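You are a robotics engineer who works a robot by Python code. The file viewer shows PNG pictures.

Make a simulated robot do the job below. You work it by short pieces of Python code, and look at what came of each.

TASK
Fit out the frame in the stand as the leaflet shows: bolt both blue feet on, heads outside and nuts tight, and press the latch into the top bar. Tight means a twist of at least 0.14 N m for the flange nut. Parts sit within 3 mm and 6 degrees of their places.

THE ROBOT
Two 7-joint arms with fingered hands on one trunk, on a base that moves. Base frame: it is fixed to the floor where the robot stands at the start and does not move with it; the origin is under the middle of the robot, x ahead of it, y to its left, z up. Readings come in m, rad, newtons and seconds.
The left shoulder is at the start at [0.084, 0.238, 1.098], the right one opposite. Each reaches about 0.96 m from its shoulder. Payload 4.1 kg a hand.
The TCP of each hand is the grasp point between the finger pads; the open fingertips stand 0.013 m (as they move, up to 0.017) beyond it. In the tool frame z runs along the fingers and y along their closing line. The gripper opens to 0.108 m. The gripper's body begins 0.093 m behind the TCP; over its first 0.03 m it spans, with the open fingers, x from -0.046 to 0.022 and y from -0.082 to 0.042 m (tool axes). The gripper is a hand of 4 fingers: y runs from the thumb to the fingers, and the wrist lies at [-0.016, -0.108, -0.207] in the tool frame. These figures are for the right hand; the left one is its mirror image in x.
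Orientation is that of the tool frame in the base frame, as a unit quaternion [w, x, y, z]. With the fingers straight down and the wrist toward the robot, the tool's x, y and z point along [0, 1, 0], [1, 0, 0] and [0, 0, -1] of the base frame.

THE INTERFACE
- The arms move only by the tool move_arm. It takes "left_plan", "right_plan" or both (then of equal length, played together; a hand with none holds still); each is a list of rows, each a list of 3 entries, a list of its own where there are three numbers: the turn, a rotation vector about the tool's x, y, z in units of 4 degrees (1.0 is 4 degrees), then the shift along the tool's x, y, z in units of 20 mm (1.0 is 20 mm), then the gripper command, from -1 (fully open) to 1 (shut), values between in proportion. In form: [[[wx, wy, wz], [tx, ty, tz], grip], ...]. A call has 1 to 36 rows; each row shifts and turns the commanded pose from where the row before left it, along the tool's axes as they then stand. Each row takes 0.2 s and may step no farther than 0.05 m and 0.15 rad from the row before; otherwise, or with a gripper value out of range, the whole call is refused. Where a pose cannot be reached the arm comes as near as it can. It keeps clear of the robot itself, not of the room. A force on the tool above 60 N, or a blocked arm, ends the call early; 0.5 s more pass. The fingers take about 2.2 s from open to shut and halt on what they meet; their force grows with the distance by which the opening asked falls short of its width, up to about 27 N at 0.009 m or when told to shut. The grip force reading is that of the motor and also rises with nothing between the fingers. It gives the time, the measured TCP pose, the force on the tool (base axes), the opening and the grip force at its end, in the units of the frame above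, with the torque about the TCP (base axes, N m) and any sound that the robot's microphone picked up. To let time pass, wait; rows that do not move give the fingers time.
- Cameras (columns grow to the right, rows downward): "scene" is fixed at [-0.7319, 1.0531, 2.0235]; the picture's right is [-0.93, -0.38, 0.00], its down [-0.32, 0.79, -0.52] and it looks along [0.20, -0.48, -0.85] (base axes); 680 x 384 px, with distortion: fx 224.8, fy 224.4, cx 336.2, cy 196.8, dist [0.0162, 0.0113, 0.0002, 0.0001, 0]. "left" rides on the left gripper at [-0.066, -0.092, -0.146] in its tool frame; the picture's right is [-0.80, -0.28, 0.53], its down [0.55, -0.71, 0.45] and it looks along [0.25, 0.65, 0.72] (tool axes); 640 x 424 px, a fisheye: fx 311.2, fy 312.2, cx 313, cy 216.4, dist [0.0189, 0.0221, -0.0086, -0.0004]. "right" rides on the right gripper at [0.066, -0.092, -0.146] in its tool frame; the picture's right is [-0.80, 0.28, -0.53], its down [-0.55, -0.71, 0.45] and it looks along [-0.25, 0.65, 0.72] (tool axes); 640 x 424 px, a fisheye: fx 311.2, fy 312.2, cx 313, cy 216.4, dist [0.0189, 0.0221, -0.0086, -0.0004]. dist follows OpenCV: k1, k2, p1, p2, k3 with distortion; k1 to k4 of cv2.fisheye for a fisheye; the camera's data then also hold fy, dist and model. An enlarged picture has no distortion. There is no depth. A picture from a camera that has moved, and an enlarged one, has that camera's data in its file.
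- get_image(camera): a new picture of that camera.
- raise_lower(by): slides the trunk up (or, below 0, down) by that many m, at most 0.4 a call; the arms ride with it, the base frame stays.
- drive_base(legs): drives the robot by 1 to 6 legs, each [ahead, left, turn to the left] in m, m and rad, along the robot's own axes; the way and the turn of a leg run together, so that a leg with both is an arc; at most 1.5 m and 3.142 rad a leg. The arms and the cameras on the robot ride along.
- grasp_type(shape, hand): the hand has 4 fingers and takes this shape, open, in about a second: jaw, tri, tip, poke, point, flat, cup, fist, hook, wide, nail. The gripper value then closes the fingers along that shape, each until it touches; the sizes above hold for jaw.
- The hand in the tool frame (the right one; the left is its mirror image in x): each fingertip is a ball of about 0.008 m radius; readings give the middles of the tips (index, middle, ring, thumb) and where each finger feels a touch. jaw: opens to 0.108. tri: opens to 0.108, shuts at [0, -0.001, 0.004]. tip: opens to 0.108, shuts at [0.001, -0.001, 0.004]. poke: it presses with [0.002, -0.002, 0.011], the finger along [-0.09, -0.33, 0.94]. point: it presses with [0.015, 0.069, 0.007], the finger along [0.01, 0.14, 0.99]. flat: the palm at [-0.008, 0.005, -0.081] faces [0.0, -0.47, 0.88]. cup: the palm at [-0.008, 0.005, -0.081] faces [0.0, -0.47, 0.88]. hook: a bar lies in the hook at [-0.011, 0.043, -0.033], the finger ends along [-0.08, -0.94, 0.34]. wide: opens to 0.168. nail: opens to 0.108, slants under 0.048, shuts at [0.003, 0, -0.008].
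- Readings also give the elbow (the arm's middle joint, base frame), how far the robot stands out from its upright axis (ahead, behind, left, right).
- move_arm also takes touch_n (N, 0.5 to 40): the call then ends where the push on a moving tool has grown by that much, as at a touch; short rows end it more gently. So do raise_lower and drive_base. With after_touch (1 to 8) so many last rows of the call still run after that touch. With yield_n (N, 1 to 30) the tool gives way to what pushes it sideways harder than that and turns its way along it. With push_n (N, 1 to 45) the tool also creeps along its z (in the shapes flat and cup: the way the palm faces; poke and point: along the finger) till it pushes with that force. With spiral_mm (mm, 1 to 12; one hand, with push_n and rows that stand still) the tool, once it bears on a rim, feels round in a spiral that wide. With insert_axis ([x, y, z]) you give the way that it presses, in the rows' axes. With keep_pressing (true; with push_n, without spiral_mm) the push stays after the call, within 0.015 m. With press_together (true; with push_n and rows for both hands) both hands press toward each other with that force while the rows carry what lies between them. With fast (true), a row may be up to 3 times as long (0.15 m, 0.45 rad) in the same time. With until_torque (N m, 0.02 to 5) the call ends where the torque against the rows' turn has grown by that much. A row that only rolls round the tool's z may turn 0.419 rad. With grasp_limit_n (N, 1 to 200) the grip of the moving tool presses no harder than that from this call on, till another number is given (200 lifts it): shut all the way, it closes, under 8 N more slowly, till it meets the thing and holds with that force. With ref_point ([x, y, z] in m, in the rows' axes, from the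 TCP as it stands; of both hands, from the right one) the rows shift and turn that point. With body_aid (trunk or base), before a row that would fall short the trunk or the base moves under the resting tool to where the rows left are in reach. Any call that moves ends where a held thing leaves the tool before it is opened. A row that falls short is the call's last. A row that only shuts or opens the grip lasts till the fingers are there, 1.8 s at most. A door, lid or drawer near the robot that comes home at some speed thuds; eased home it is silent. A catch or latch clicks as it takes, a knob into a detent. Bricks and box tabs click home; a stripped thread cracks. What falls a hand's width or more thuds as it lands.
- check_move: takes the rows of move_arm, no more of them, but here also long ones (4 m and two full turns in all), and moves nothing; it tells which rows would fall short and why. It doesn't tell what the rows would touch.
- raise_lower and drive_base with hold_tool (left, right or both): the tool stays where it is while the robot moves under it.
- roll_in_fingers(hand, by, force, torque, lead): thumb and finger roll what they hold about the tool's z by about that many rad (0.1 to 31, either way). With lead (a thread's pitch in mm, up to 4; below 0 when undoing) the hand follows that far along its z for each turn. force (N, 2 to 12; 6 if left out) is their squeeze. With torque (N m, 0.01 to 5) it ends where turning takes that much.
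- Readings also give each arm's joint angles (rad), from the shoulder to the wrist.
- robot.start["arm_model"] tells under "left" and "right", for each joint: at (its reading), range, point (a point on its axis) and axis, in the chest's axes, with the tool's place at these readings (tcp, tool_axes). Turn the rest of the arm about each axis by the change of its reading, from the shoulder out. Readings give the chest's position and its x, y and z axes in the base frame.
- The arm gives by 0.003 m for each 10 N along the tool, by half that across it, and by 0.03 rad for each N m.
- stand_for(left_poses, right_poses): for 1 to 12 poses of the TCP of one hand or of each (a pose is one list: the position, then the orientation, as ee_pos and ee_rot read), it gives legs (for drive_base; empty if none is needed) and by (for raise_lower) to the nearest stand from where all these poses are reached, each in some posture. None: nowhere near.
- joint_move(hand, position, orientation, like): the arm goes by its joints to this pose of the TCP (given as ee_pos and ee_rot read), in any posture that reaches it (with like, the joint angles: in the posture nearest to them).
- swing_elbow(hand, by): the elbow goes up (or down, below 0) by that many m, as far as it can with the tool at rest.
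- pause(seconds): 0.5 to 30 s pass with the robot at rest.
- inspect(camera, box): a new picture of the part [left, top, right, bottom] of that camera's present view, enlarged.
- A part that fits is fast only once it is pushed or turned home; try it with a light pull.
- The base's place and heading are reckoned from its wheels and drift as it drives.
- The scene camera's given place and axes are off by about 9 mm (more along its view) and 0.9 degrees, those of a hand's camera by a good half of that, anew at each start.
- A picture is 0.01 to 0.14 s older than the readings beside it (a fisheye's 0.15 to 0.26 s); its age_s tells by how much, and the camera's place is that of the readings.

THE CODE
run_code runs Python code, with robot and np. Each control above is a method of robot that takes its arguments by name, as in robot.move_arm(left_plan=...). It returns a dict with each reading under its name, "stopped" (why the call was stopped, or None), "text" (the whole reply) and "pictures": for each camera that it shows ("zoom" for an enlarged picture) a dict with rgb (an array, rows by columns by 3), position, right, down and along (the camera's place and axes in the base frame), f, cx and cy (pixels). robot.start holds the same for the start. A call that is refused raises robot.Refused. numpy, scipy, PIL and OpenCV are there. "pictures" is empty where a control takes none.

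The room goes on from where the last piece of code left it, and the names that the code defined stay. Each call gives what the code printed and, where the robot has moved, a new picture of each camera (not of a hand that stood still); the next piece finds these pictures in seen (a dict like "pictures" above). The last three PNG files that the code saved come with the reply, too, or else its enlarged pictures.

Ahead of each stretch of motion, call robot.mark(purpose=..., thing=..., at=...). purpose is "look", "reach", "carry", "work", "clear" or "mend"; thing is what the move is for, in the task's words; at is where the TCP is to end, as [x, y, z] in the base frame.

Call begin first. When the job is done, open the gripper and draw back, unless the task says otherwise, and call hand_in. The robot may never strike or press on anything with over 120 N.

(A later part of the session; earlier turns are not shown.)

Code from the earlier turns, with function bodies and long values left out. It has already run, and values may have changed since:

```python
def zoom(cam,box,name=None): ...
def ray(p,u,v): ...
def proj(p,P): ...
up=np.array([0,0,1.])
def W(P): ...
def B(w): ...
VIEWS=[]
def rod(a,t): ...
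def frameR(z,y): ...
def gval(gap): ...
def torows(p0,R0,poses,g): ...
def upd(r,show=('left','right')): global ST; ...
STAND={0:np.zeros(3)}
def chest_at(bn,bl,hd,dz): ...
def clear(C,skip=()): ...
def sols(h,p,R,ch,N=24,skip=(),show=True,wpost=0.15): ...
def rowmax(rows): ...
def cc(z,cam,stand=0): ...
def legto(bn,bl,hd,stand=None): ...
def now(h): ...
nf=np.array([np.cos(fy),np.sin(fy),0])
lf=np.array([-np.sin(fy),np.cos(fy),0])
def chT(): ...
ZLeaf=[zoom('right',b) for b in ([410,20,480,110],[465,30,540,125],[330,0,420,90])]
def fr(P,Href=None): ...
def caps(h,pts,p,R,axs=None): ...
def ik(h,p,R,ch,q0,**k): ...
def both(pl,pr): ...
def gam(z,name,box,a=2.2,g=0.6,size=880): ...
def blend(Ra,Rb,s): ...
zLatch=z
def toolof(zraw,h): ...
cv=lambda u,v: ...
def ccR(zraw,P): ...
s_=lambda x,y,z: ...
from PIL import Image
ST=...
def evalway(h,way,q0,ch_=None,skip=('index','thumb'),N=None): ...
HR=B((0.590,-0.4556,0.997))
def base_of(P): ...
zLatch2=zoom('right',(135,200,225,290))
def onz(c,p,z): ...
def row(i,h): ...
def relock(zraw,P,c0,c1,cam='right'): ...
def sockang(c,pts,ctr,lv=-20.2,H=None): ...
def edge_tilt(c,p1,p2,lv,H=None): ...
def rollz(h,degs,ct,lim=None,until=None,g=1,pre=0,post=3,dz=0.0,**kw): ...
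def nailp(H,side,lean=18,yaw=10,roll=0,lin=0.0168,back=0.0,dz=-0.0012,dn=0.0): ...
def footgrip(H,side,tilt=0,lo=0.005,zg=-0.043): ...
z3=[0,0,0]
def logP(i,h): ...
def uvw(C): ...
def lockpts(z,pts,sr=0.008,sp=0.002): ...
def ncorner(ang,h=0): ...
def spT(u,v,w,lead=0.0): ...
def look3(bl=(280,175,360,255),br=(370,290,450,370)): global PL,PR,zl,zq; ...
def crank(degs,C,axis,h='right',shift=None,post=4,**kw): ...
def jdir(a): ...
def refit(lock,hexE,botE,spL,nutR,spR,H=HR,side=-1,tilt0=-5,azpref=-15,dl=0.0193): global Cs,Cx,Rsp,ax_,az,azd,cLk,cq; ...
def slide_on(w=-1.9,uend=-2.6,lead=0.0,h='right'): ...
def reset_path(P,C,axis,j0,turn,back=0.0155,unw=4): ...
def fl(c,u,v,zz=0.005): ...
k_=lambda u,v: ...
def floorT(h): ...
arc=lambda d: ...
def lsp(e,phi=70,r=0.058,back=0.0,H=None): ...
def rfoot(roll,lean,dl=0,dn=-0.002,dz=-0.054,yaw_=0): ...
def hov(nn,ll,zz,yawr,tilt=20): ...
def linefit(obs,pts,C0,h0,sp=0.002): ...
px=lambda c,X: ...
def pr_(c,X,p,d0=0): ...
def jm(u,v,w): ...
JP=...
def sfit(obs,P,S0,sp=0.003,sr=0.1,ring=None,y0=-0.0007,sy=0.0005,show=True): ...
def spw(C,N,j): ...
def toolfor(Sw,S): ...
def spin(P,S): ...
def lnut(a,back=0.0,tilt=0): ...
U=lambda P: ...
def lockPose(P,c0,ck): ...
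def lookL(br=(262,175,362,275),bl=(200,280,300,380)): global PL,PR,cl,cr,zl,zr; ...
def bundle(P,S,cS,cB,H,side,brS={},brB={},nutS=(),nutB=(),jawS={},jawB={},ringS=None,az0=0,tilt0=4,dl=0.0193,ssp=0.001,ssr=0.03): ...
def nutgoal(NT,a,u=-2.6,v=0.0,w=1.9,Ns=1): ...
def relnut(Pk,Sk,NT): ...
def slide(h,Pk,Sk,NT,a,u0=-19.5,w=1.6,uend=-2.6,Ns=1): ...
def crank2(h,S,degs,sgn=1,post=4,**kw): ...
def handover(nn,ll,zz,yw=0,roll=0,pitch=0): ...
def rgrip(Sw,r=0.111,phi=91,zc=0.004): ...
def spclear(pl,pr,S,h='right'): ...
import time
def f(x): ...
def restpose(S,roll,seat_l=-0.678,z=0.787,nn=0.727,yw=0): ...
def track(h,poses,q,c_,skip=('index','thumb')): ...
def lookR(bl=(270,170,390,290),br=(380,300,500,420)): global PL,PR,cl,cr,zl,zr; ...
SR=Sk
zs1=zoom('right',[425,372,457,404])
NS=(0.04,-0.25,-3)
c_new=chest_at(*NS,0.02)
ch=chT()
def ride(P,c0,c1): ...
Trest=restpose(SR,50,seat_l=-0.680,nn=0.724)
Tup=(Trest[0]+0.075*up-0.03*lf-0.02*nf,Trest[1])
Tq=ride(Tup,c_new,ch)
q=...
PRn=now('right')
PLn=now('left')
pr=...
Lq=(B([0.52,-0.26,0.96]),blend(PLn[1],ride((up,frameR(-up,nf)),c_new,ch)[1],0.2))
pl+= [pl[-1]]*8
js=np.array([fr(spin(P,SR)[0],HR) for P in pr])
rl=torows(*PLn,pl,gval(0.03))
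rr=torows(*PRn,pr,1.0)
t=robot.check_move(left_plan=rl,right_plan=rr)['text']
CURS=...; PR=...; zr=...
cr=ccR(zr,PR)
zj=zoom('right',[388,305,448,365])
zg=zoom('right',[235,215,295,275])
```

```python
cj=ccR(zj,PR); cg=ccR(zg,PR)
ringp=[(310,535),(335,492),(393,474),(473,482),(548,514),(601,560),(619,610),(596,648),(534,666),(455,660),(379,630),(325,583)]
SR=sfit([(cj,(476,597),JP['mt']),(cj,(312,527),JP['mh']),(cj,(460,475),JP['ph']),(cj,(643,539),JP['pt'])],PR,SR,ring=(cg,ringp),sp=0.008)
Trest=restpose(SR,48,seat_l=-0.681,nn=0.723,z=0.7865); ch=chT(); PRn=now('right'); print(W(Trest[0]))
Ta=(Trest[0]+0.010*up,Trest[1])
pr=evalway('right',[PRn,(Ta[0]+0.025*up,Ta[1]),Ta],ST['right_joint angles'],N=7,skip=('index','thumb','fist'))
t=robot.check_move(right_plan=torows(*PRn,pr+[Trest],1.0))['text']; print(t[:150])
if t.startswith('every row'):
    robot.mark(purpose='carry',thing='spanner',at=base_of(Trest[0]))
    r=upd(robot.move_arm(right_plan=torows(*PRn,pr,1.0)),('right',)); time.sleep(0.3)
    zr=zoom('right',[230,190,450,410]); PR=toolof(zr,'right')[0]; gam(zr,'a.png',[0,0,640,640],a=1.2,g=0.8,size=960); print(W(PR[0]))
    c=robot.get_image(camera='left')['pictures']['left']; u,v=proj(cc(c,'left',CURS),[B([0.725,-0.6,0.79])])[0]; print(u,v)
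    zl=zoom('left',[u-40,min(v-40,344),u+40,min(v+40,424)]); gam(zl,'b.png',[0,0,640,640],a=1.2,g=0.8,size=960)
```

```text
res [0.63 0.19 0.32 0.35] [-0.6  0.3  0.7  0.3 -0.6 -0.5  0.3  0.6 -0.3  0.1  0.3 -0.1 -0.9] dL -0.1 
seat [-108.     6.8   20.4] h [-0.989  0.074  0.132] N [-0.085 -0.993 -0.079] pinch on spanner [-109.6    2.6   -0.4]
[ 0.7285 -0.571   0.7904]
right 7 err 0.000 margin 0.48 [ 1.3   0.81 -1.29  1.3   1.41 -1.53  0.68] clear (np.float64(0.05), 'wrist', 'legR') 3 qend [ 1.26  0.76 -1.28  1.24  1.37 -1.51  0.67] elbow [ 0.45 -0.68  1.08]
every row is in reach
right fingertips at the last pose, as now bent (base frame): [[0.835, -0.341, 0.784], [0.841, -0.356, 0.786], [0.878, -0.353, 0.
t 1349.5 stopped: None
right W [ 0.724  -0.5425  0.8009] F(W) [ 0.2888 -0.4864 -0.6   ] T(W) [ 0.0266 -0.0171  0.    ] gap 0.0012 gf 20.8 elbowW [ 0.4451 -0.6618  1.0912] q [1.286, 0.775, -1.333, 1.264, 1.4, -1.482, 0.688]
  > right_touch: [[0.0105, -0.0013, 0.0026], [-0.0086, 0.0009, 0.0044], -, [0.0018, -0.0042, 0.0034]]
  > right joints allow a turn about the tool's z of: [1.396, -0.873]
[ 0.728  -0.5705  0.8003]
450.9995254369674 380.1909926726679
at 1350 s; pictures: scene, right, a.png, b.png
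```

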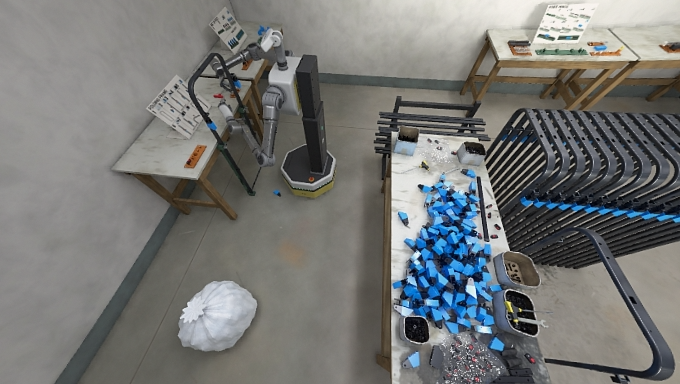

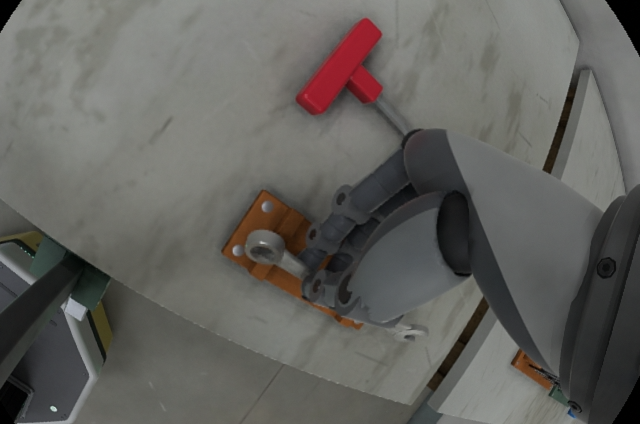

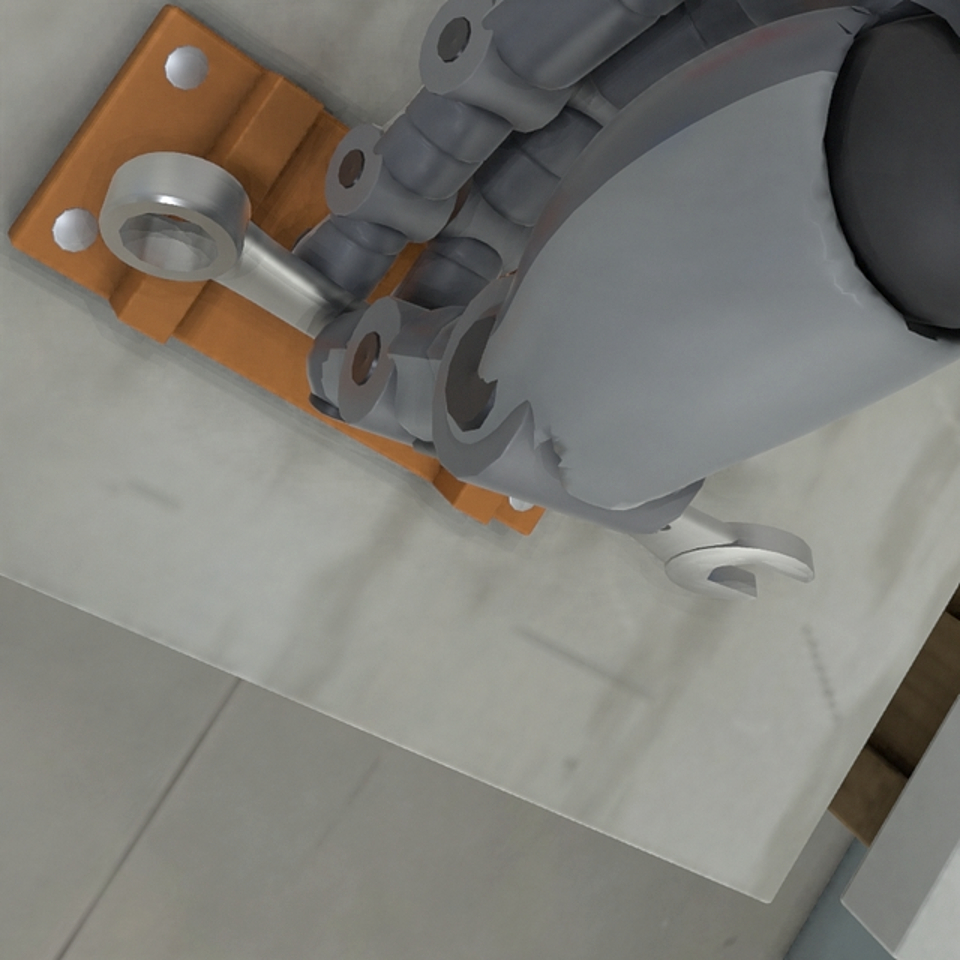

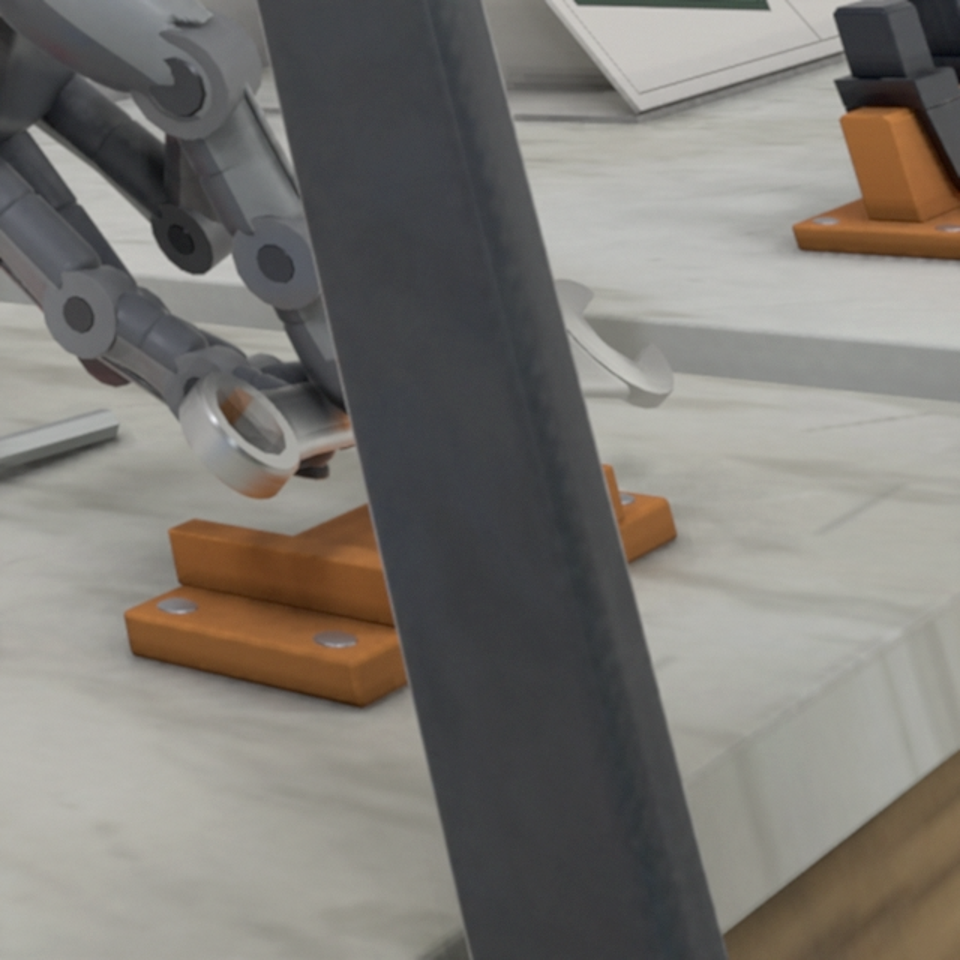

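```python
PRn=now('right'); ps=[(PRn[0]-d*up,PRn[1]) for d in (0.004,0.0075,0.0105,0.0125)]
r=upd(robot.move_arm(right_plan=torows(*PRn,ps,1.0),touch_n=2.5),('right',)); time.sleep(0.3)
zr=zoom('right',[230,190,450,410]); PR=toolof(zr,'right')[0]; gam(zr,'a.png',[0,0,640,640],a=1.2,g=0.8,size=960); print(W(PR[0]))
zl=zoom('left',[411,340,491,420]); gam(zl,'b.png',[0,0,640,640],a=1.2,g=0.8,size=960)
```

```text
t 1350.8 stopped: None
right W [ 0.723  -0.5442  0.7888] F(W) [-0.1938  0.0494 -0.2   ] T(W) [ 0.0048 -0.0219  0.01  ] gap 0.0012 gf 21.1 elbowW [ 0.4467 -0.6579  1.0817] q [1.271, 0.764, -1.337, 1.251, 1.386, -1.466, 0.684]
  > right_touch: [[0.0097, -0.0013, 0.0043], [-0.0088, 0.0008, 0.0027], -, [0.001, -0.004, 0.0027]]
  > right joints allow a turn about the tool's z of: [1.396, -0.873]
[ 0.7292 -0.5711  0.7888]
at 1351 s; pictures: scene, right, a.png, b.png
```

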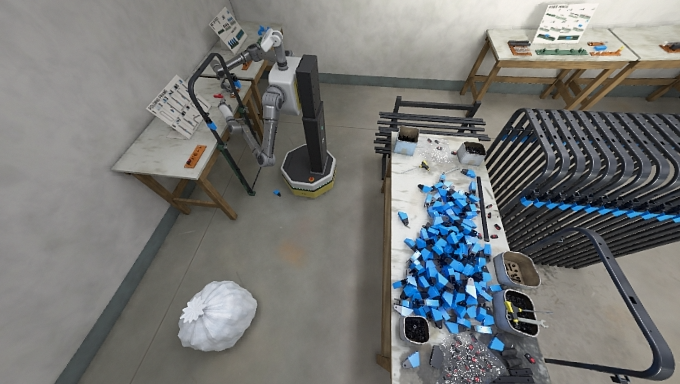

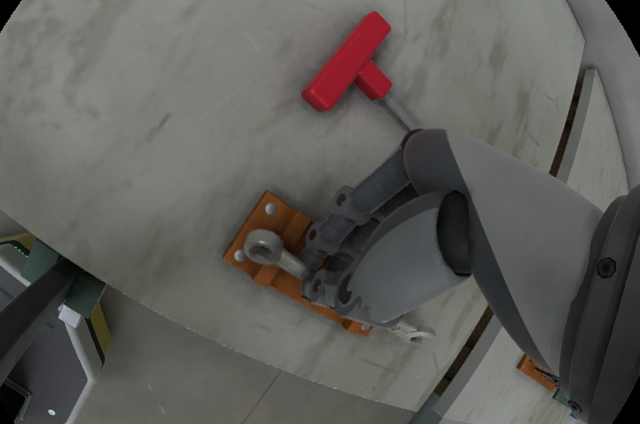

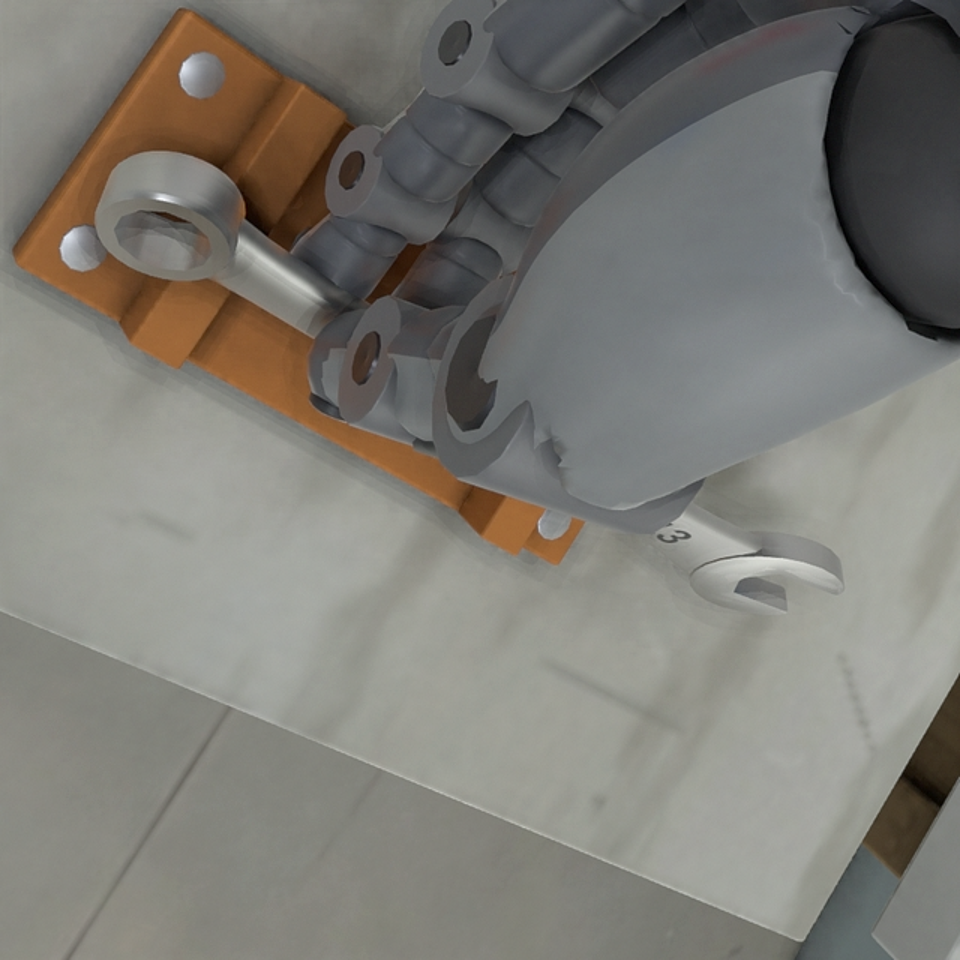

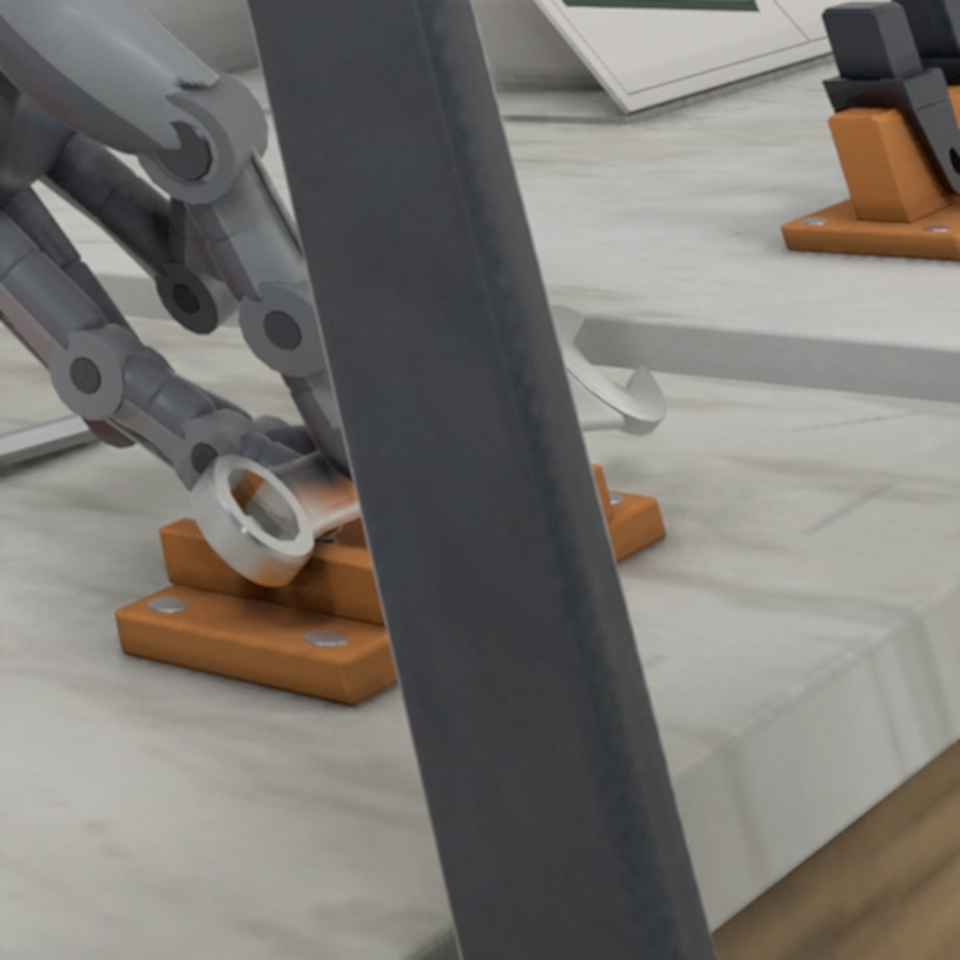

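```python
PRn=now('right'); g16=gval(0.016)
robot.mark(purpose='clear',thing='spanner',at=base_of(PRn[0]+0.013*nf+0.003*up))
ps=[(PRn[0]+a*nf+b*up,PRn[1]) for a,b in ((0,0),(0.001,0.0003),(0.003,0.001),(0.006,0.0015),(0.009,0.002),(0.012,0.0025),(0.013,0.003))]
r=upd(robot.move_arm(right_plan=torows(*PRn,ps,g16)),('right',)); time.sleep(0.4)
zr=zoom('right',[230,190,450,410]); PR=toolof(zr,'right')[0]; gam(zr,'a.png',[0,0,640,640],a=1.2,g=0.8,size=960); print(W(PR[0]))
zl=zoom('left',[411,340,491,420]); gam(zl,'b.png',[0,0,640,640],a=1.2,g=0.8,size=960)
```

```text
t 1353.3 stopped: None
right W [ 0.7364 -0.5431  0.7909] F(W) [-0.4351  0.3173  0.1   ] T(W) [-0.0194  0.0049 -0.02  ] gap 0.0149 gf 0.1 elbowW [ 0.4536 -0.648   1.082 ] q [1.286, 0.726, -1.333, 1.164, 1.393, -1.468, 0.639]
  > right joints allow a turn about the tool's z of: [1.222, -0.873]
[ 0.7427 -0.5709  0.7923]
at 1353 s; pictures: scene, right, a.png, b.png
```

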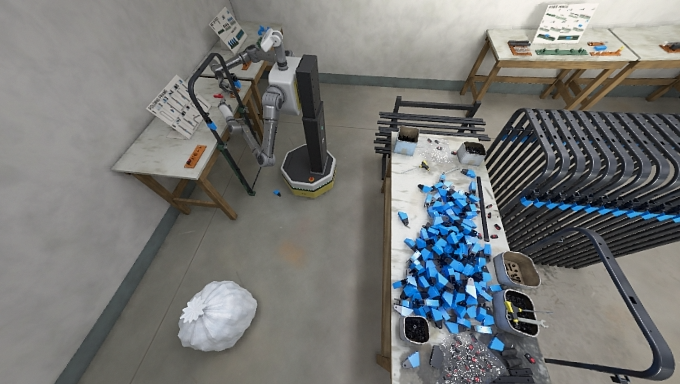

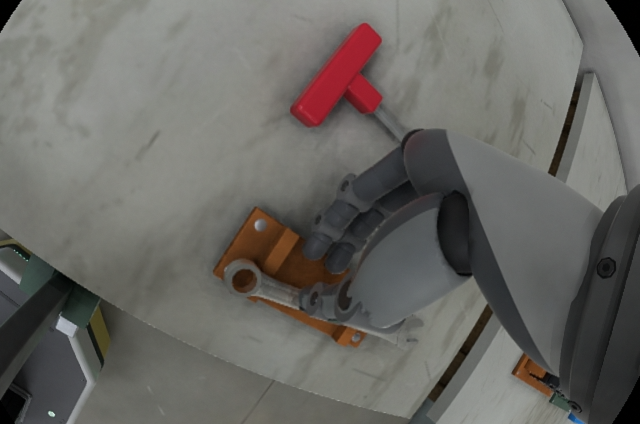

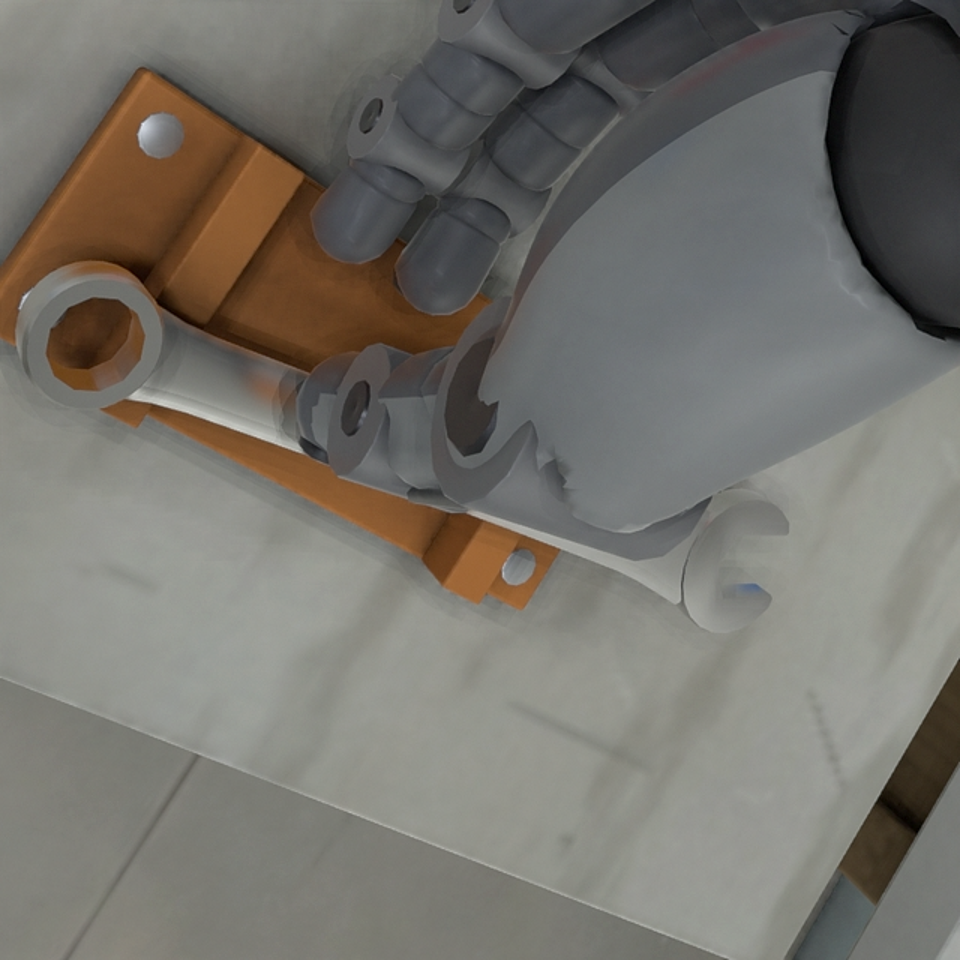

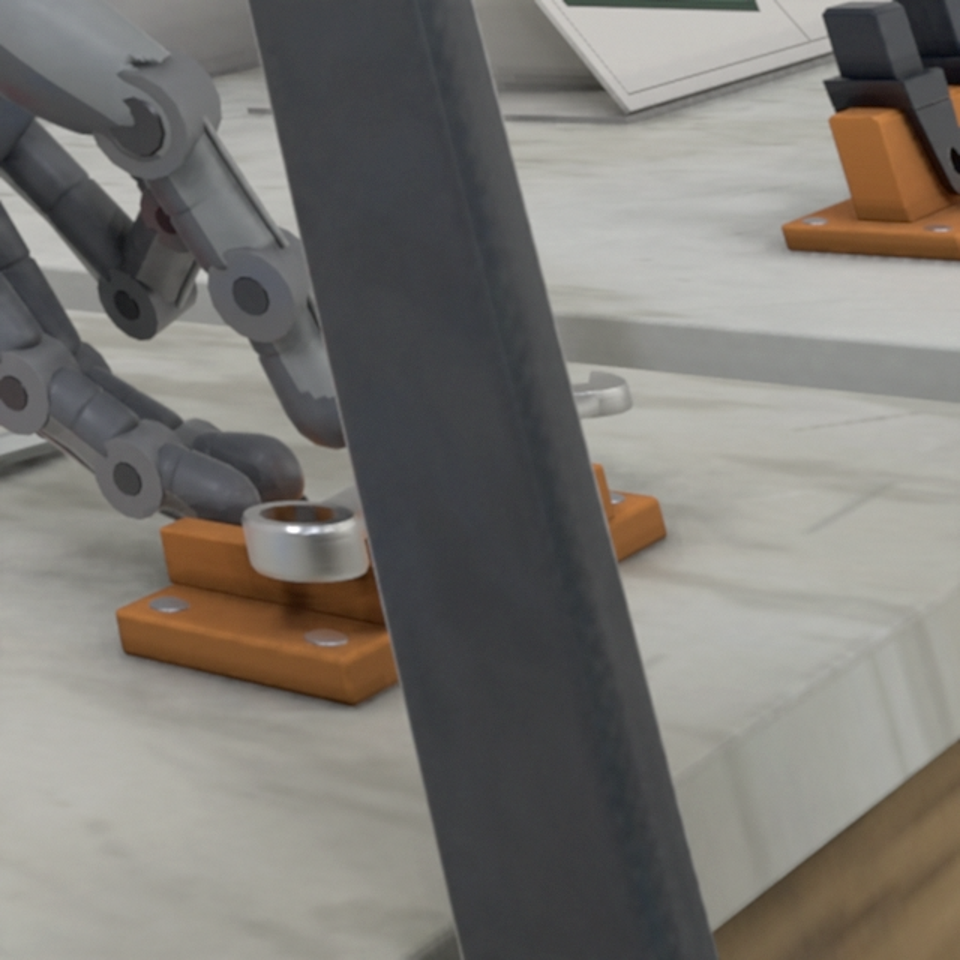

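```python
cr=ccR(zr,PR); print('ring',W(onz(cr,(90,342),0.7865)).round(4),'jaw',W(onz(cr,(745,558),0.785)).round(4))
print(type(VIEWS),len(VIEWS))
for i in (17,18,19):
    v=VIEWS[i]; print(i,type(v),[type(a) for a in v] if isinstance(v,(list,tuple)) else v.keys())
Image.fromarray(zLatch2['rgb']).resize((960,960)).save('a.png')
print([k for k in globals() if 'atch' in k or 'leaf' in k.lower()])
import os; print([f for f in os.listdir('.') if f.endswith('.png')])
```

```text
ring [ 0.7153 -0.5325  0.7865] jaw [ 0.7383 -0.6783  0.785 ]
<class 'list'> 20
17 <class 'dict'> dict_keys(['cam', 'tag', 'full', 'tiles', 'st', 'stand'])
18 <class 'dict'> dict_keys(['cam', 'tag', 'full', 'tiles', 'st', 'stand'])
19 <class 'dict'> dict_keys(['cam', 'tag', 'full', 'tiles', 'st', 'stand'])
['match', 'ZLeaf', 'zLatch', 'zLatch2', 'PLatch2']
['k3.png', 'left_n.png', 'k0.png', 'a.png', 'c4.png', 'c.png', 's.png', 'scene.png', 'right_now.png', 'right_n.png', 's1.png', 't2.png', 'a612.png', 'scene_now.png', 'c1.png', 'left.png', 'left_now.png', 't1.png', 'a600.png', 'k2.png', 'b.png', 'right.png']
at 1353 s; pictures: a.png
```

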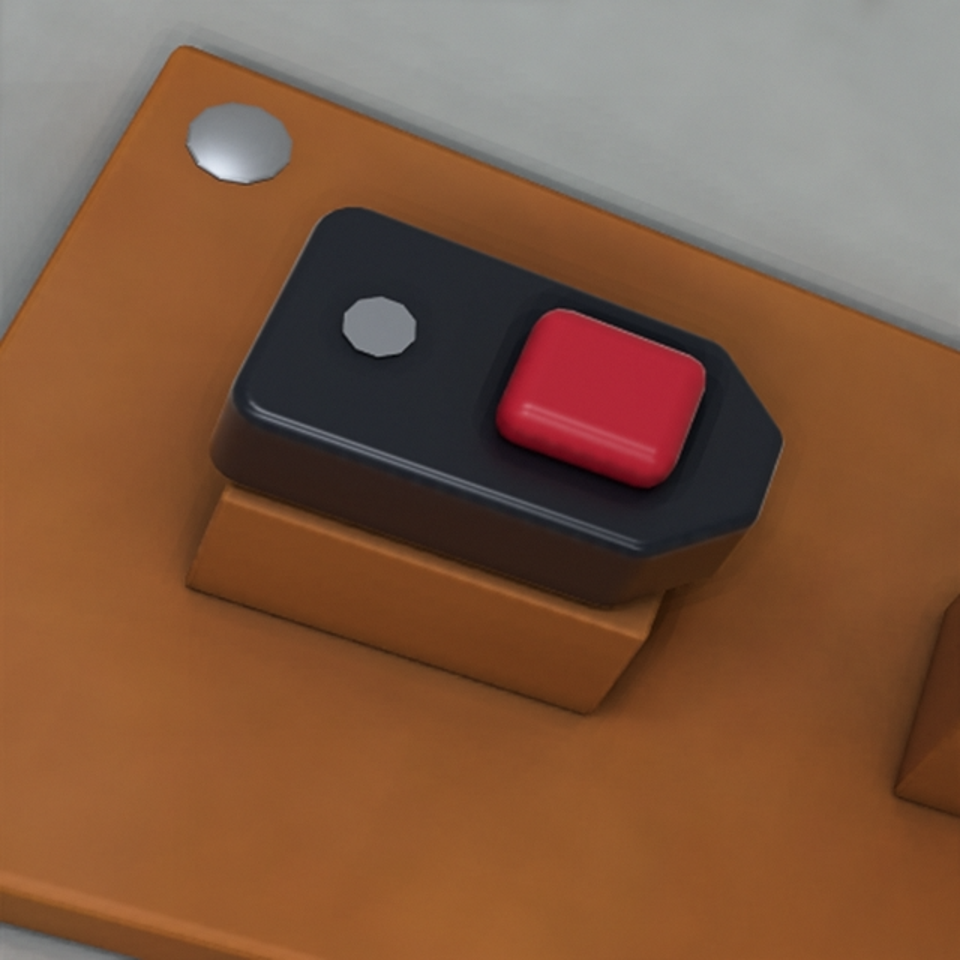

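```python
z=zoom('left',[150,344,230,424]); gam(z,'a.png',[0,0,640,640],a=1.3,g=0.9,size=960)
z=zoom('left',[205,340,305,424]); gam(z,'b.png',[0,0,640,640],a=1.3,g=0.9,size=960)
print(type(ZLeaf)); 
try:
    Image.fromarray(ZLeaf['rgb']).resize((960,960)).save('c.png')
except Exception as e: print(e,len(ZLeaf),type(ZLeaf[0]) if isinstance(ZLeaf,list) else ZLeaf.keys())
for i in (17,18,19): v=VIEWS[i]; print(v['cam'],v['tag'],v['stand'],len(v['tiles']))
```

```text
<class 'list'>
list indices must be integers or slices, not str 3 <class 'dict'>
right S5 below table 5 12
right above nut L 5 12
right above bolt B 5 12
at 1353 s; pictures: a.png, b.png
```

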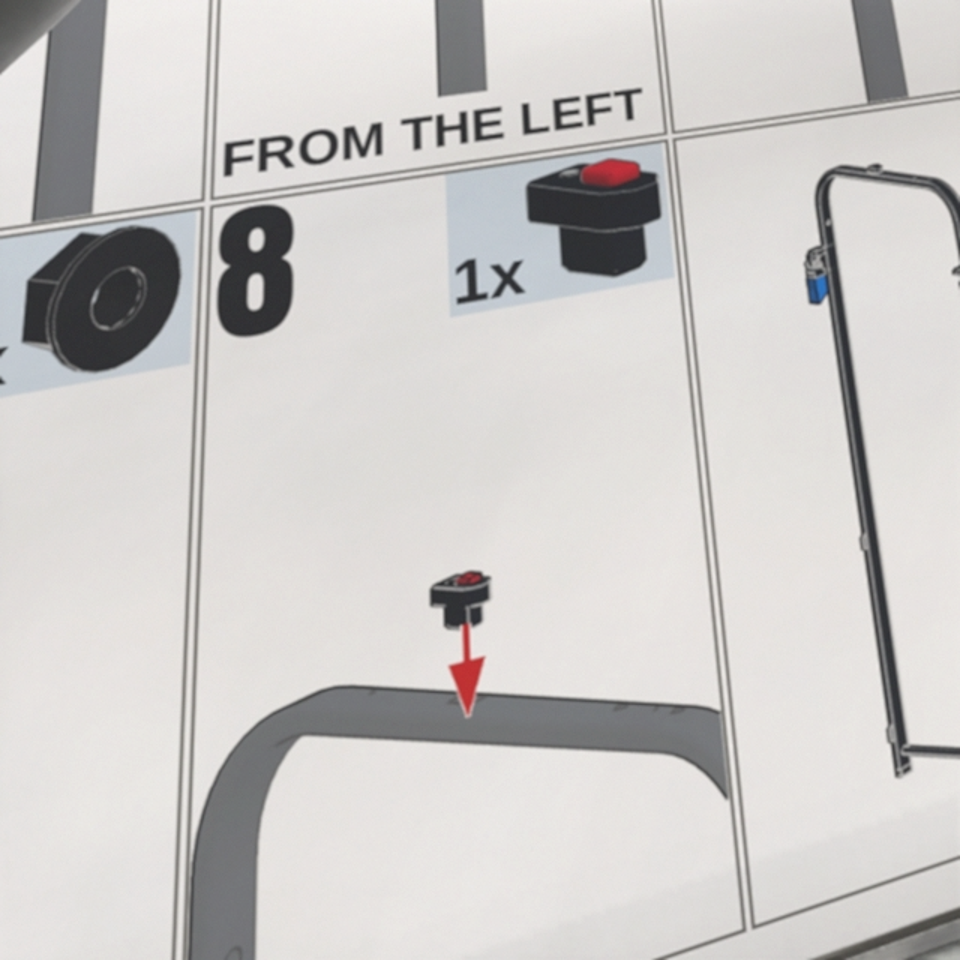

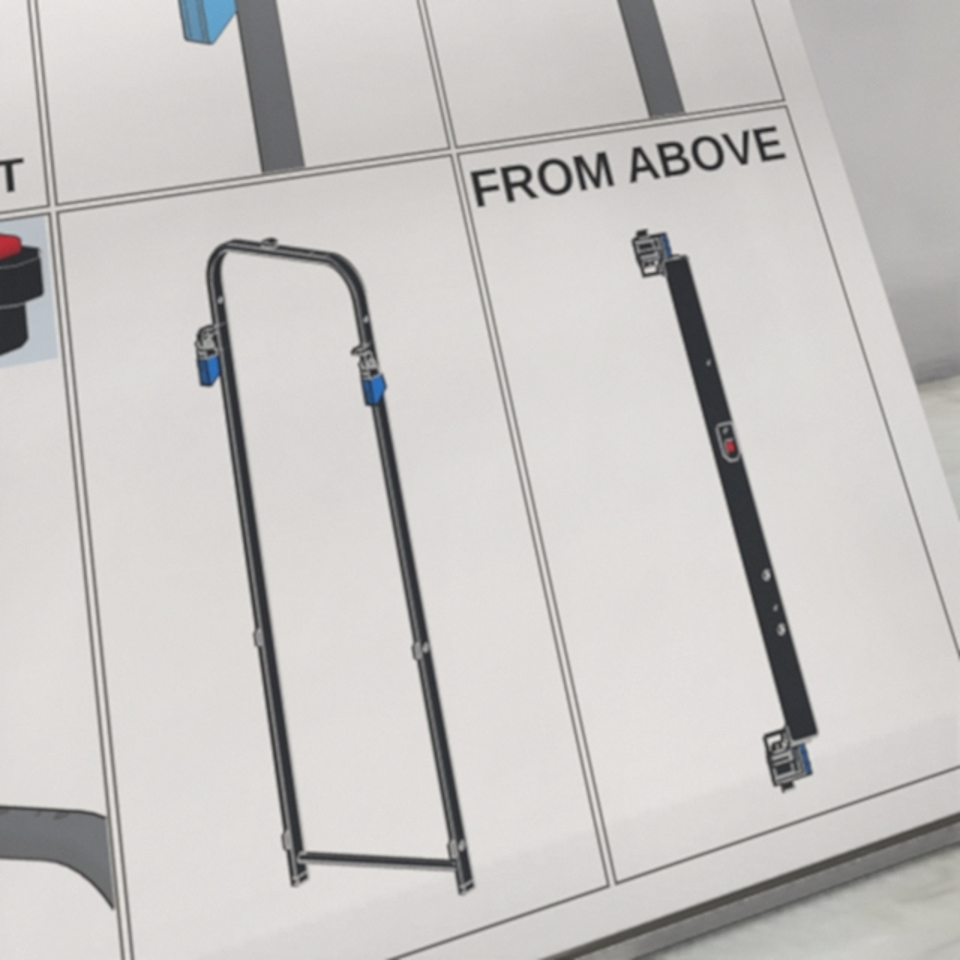

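```python
cL2=cc(zLatch2,'right',5); print(W(cL2['position']).round(3))
for z in (0.792,0.796,0.80):
    pts={k:W(onz(cL2,p,z)).round(4).tolist() for k,p in {'tl':(335,200),'bl':(228,415),'tr':(722,345),'br':(643,557),'nt':(783,437),'nb':(752,522),'riv':(379,326)}.items()}; print(z,pts)
print('base',W(onz(cL2,(187,584),0.769)).round(4),W(onz(cL2,(590,714),0.769)).round(4))
Xl=B([0.74,0.265,0.79])
for i in (17,18,19):
    v=VIEWS[i]
    for k,t in enumerate(v['tiles']):
        c=cc(t,v['cam'],v['stand']); 
        if (Xl-c['position'])@c['along']>0:
            u=proj(c,[Xl])[0]; s=t['rgb'].shape
            if 0<u[0]<s[1] and 0<u[1]<s[0]: print(i,k,u.round(0),s,W(c['position']).round(3),c['f'])
cl1=cc(zLatch,'right',5); print(W(cl1['position']).round(3),proj(cl1,[Xl])); Image.fromarray(zLatch['rgb']).resize((960,960)).save('a.png')
```

```text
[0.634 0.283 0.985]
0.792 {'tl': [0.7568, 0.2893, 0.792], 'bl': [0.737, 0.2892, 0.792], 'tr': [0.7569, 0.2594, 0.792], 'br': [0.737, 0.2594, 0.792], 'nt': [0.7509, 0.2526, 0.792], 'nb': [0.7428, 0.2527, 0.792], 'riv': [0.7479, 0.2828, 0.792]}
0.796 {'tl': [0.7543, 0.2891, 0.796], 'bl': [0.7349, 0.2891, 0.796], 'tr': [0.7544, 0.2599, 0.796], 'br': [0.7349, 0.2599, 0.796], 'nt': [0.7485, 0.2532, 0.796], 'nb': [0.7406, 0.2534, 0.796], 'riv': [0.7456, 0.2828, 0.796]}
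0.8 {'tl': [0.7517, 0.289, 0.8], 'bl': [0.7328, 0.2889, 0.8], 'tr': [0.7518, 0.2604, 0.8], 'br': [0.7327, 0.2604, 0.8], 'nt': [0.7461, 0.2538, 0.8], 'nb': [0.7383, 0.254, 0.8], 'riv': [0.7432, 0.2828, 0.8]}
base [0.7348 0.2872 0.769 ] [0.7345 0.2563 0.769 ]
17 0 [487. 482.] (640, 640, 3) [0.436 0.268 0.869] 322.5
17 1 [ 34. 212.] (640, 640, 3) [0.436 0.268 0.869] 853.2
18 0 [527. 636.] (640, 640, 3) [0.635 0.239 0.924] 322.5
18 1 [139. 621.] (640, 640, 3) [0.635 0.239 0.924] 853.2
18 4 [628. 229.] (640, 640, 3) [0.635 0.239 0.924] 610.9
18 5 [ 51. 156.] (640, 640, 3) [0.635 0.239 0.924] 1054.9
19 5 [133. 459.] (640, 640, 3) [0.634 0.283 0.985] 1054.9
[0.436 0.268 0.869] [[359.6498 324.4145]]
at 1353 s; pictures: a.png
```

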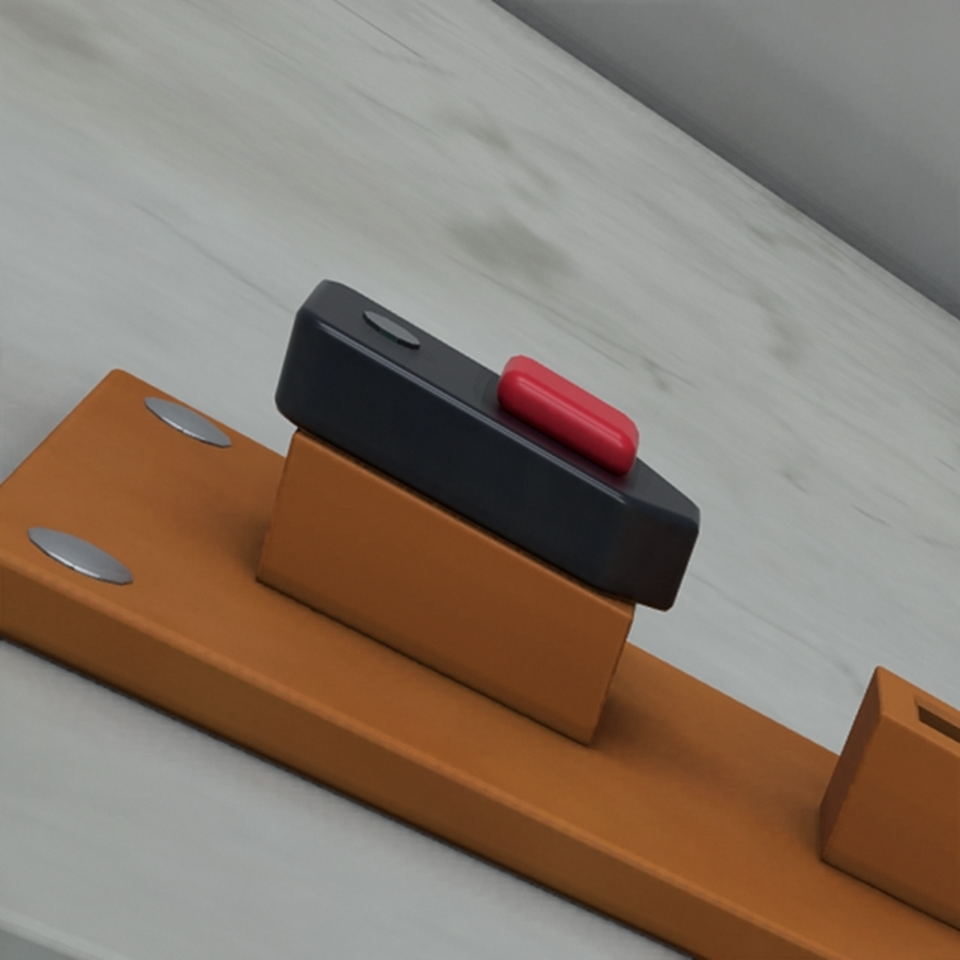

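```python
def tri2(obs):
    A=np.zeros((3,3)); b=np.zeros(3); rs_=[]
    for c,p in obs: o,d=ray(c,*cv(*p)); M_=np.eye(3)-np.outer(d,d); A+=M_; b+=M_@o; rs_.append((M_,o))
    X=np.linalg.solve(A,b); return X,max(np.linalg.norm(M_@(X-o)) for M_,o in rs_)
LP={}
for k,p1,p2 in [('rivet',(391,329),(379,326)),('front left top',(300,308),(232,412)),('front right top',(627,497),(643,553)),('nose front top',(700,527),(752,522)),('base l',(257,580),(187,584)),('base r',(590,744),(590,714)),('block top l',(298,430),(227,486)),('block top r',(636,604),(647,637)),('front left bottom',(275,408),(210,465))]:
    X,e=tri2([(cl1,p1),(cL2,p2)]); LP[k]=X; print(k,W(X).round(4),round(e*1000,1))
c=cc(robot.get_image(camera='left')['pictures']['left'],'left',CURS); u,v=proj(c,[B([0.625,-0.162,1.2])])[0]; print(u,v)
zh=zoom('left',[u-35,max(v-35,0),u+35,max(v-35,0)+70]); gam(zh,'a.png',[0,0,640,640],a=2.2,g=0.7,size=960)
```

```text
rivet [0.7461 0.2817 0.7952] 1.1
front left top [0.7359 0.2881 0.7948] 0.9
front right top [0.736  0.2588 0.7946] 1.1
nose front top [0.7416 0.2518 0.7943] 1.3
base l [0.7354 0.2861 0.7678] 1.1
base r [0.7349 0.2549 0.7682] 1.3
block top l [0.736  0.2862 0.7838] 1.2
block top r [0.7344 0.2551 0.7852] 1.2
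front left bottom [0.7369 0.2881 0.7845] 0.9
244.55194394117206 56.80137854398458
at 1353 s; pictures: a.png
```

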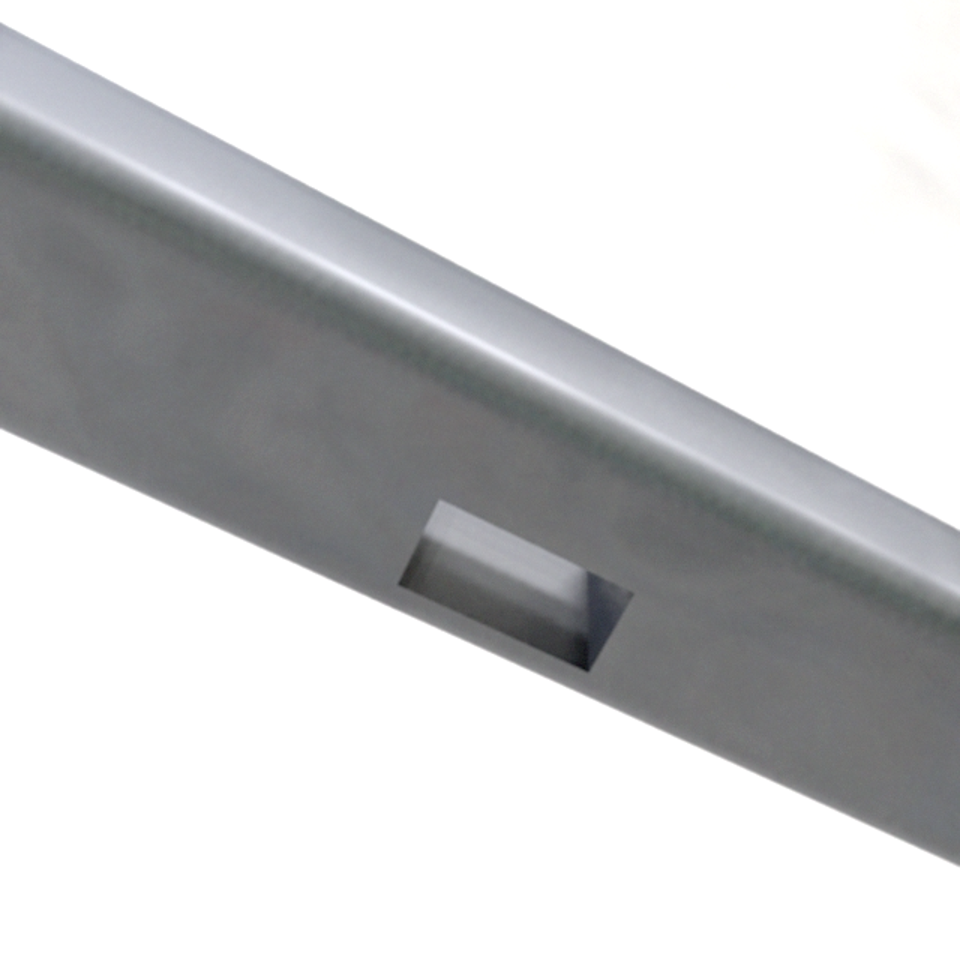

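```python
chh=cc(zh,'left',CURS); print(W(chh['position']).round(3))
for z in (1.198,1.202):
    print(z,[W(onz(chh,p,z)).round(4)[:2].tolist() for p in [(440,499),(634,594),(590,672),(398,583)]],'far edge',[W(onz(chh,p,z+0.001)).round(4)[:2].tolist() for p in [(0,428),(960,865)]],'near',[W(onz(chh,p,z)).round(4)[:2].tolist() for p in [(0,135),(960,622)]])
ch=chT(); PLn=now('left'); PRn=now('right'); print(W(PLn[0]),[W(PLn[1][:,i]).round(2) for i in range(3)],ST['trunk travel left (down, up)'])
XLt=B([0.7457,0.2725,0.7905]); HB=B([0.621,-0.162,1.218])
def lgrip(X,lean=0,pitch=0):
    R=rod(nf,np.radians(lean))@rod(lf,np.radians(pitch))@frameR(-up,nf); return X-R@np.array([0,-0.0007,0.0035]),R
for lean in (0,-12):
    print('lean',lean); sols('left',*lgrip(XLt,lean),ch,skip=('index','thumb','fist'))
    for dz in (0.15,0.25,0.33):
        print(' dz',dz); sols('left',*lgrip(HB+0.02*up,lean),chest_at(*NS,dz),skip=('index','thumb','fist'))
```

```text
[ 0.412 -0.069  0.925]
1.198 [[0.6238, -0.1532], [0.6238, -0.1741], [0.635, -0.1743], [0.6351, -0.1533]] far edge [[0.6393, -0.1154], [0.6382, -0.222]] near [[0.6102, -0.1077], [0.6091, -0.2045]]
1.202 [[0.6269, -0.1545], [0.6269, -0.1757], [0.6383, -0.1759], [0.6384, -0.1545]] far edge [[0.6426, -0.1161], [0.6415, -0.2242]] near [[0.6131, -0.1082], [0.612, -0.2065]]
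[ 0.5647 -0.1827  0.9594] [array([ 0.83,  0.43, -0.35]), array([ 0.41, -0.05,  0.91]), array([ 0.37, -0.9 , -0.22])] [-0.624, 0.316]
lean 0
    [ 0.48  1.19 -0.49  1.53  1.02 -0.94  0.4 ] m 0.99 elbow [0.3  0.31 1.  ] (np.float64(0.031), 'palm', 'latch')
    [ 1.03  1.44 -1.48  1.56  1.18 -0.49  0.72] m 0.95 elbow [0.32 0.32 1.14] (np.float64(0.031), 'palm', 'latch')
    [ 1.34  0.22  1.75  1.21 -0.7  -1.32 -1.21] m 0.62 elbow [ 0.52 -0.02  1.04] (np.float64(-0.051), 'elbow', 'loopL')
    [ 0.51  0.59  0.29  1.45  0.53 -1.46 -0.13] m 0.55 elbow [0.35 0.17 0.86] (np.float64(0.031), 'palm', 'latch')
 dz 0.15
    [ 2.04  1.11 -1.57  1.85 -1.61  1.3  -1.9 ] m 0.66 elbow [0.41 0.17 1.48] (np.float64(0.069), 'palm', 'top')
    [ 1.77  1.07 -1.17  1.85 -1.75  1.54 -1.93] m 0.47 elbow [0.44 0.18 1.41] (np.float64(0.069), 'palm', 'top')
    [ 1.51  0.99 -0.93  2.24  1.27 -1.78  1.53] m 0.22 elbow [0.47 0.18 1.33] (np.float64(0.069), 'palm', 'top')
 dz 0.25
    [ 1.61  1.05 -1.22  1.97 -1.92  1.46 -1.8 ] m 0.54 elbow [0.46 0.18 1.46] (np.float64(0.069), 'palm', 'top')
    [ 1.31  0.95 -1.01  2.32  1.03 -1.74  1.58] m 0.19 elbow [0.47 0.18 1.36] (np.float64(0.069), 'palm', 'top')
 dz 0.33
    [ 1.62  1.01 -1.44  2.01 -2.03  1.31 -1.66] m 0.51 elbow [0.46 0.17 1.53] (np.float64(0.069), 'palm', 'top')
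    [ 1.01  0.8  -0.91  2.31  0.74 -1.84  1.46] m 0.17 elbow [0.46 0.17 1.32] (np.float64(0.069), 'palm', 'top')
lean -12
    [ 0.58  1.3  -0.68  1.43  1.43 -0.75  0.29] m 1.08 elbow [0.3  0.32 1.05] (np.float64(0.028), 'palm', 'latch')
    [ 1.18  1.44 -1.66  1.44  1.86 -0.37  0.24] m 0.91 elbow [0.34 0.31 1.16] (np.float64(0.028), 'palm', 'latch')
    [ 0.43  1.01 -0.15  1.4   1.14 -1.1   0.17] m 0.90 elbow [0.3  0.28 0.95] (np.float64(0.028), 'palm', 'latch')
    [ 1.17  1.41 -1.89  1.15 -0.3   0.39  2.41] m 0.59 elbow [0.34 0.31 1.15] (np.float64(0.028), 'palm', 'latch')
 dz 0.15
    [ 1.72  1.19 -1.18  1.89 -1.68  1.33 -1.88] m 0.62 elbow [0.42 0.21 1.4 ] (np.float64(0.065), 'palm', 'top')
    [ 2.08  1.22 -1.67  1.89 -1.54  1.06 -1.86] m 0.62 elbow [0.38 0.2  1.48] (np.float64(0.065), 'palm', 'top')
    [ 1.42  1.08 -0.85  2.28  1.28 -1.6   1.58] m 0.23 elbow [0.44 0.21 1.32] (np.float64(0.065), 'palm', 'top')
 dz 0.25
    [ 1.45  1.13 -1.07  2.   -1.91  1.33 -1.79] m 0.51 elbow [0.44 0.22 1.42] (np.float64(0.065), 'palm', 'top')
    [ 1.13  0.98 -0.82  2.36  0.99 -1.64  1.57] m 0.16 elbow [0.45 0.21 1.31] (np.float64(0.065), 'palm', 'top')
 dz 0.33
    [ 1.92  1.08 -1.89  2.03 -2.    0.83 -1.43] m 0.48 elbow [0.43 0.17 1.61] (np.float64(0.065), 'palm', 'top')
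    [ 1.27  1.08 -1.06  2.04 -2.09  1.3  -1.74] m 0.47 elbow [0.44 0.22 1.45] (np.float64(0.065), 'palm', 'top')
    [ 0.97  0.94 -0.92  2.35  0.77 -1.56  1.57] m 0.16 elbow [0.43 0.21 1.34] (np.float64(0.065), 'palm', 'top')
at 1353 s; pictures: none, as the robot has not moved
```

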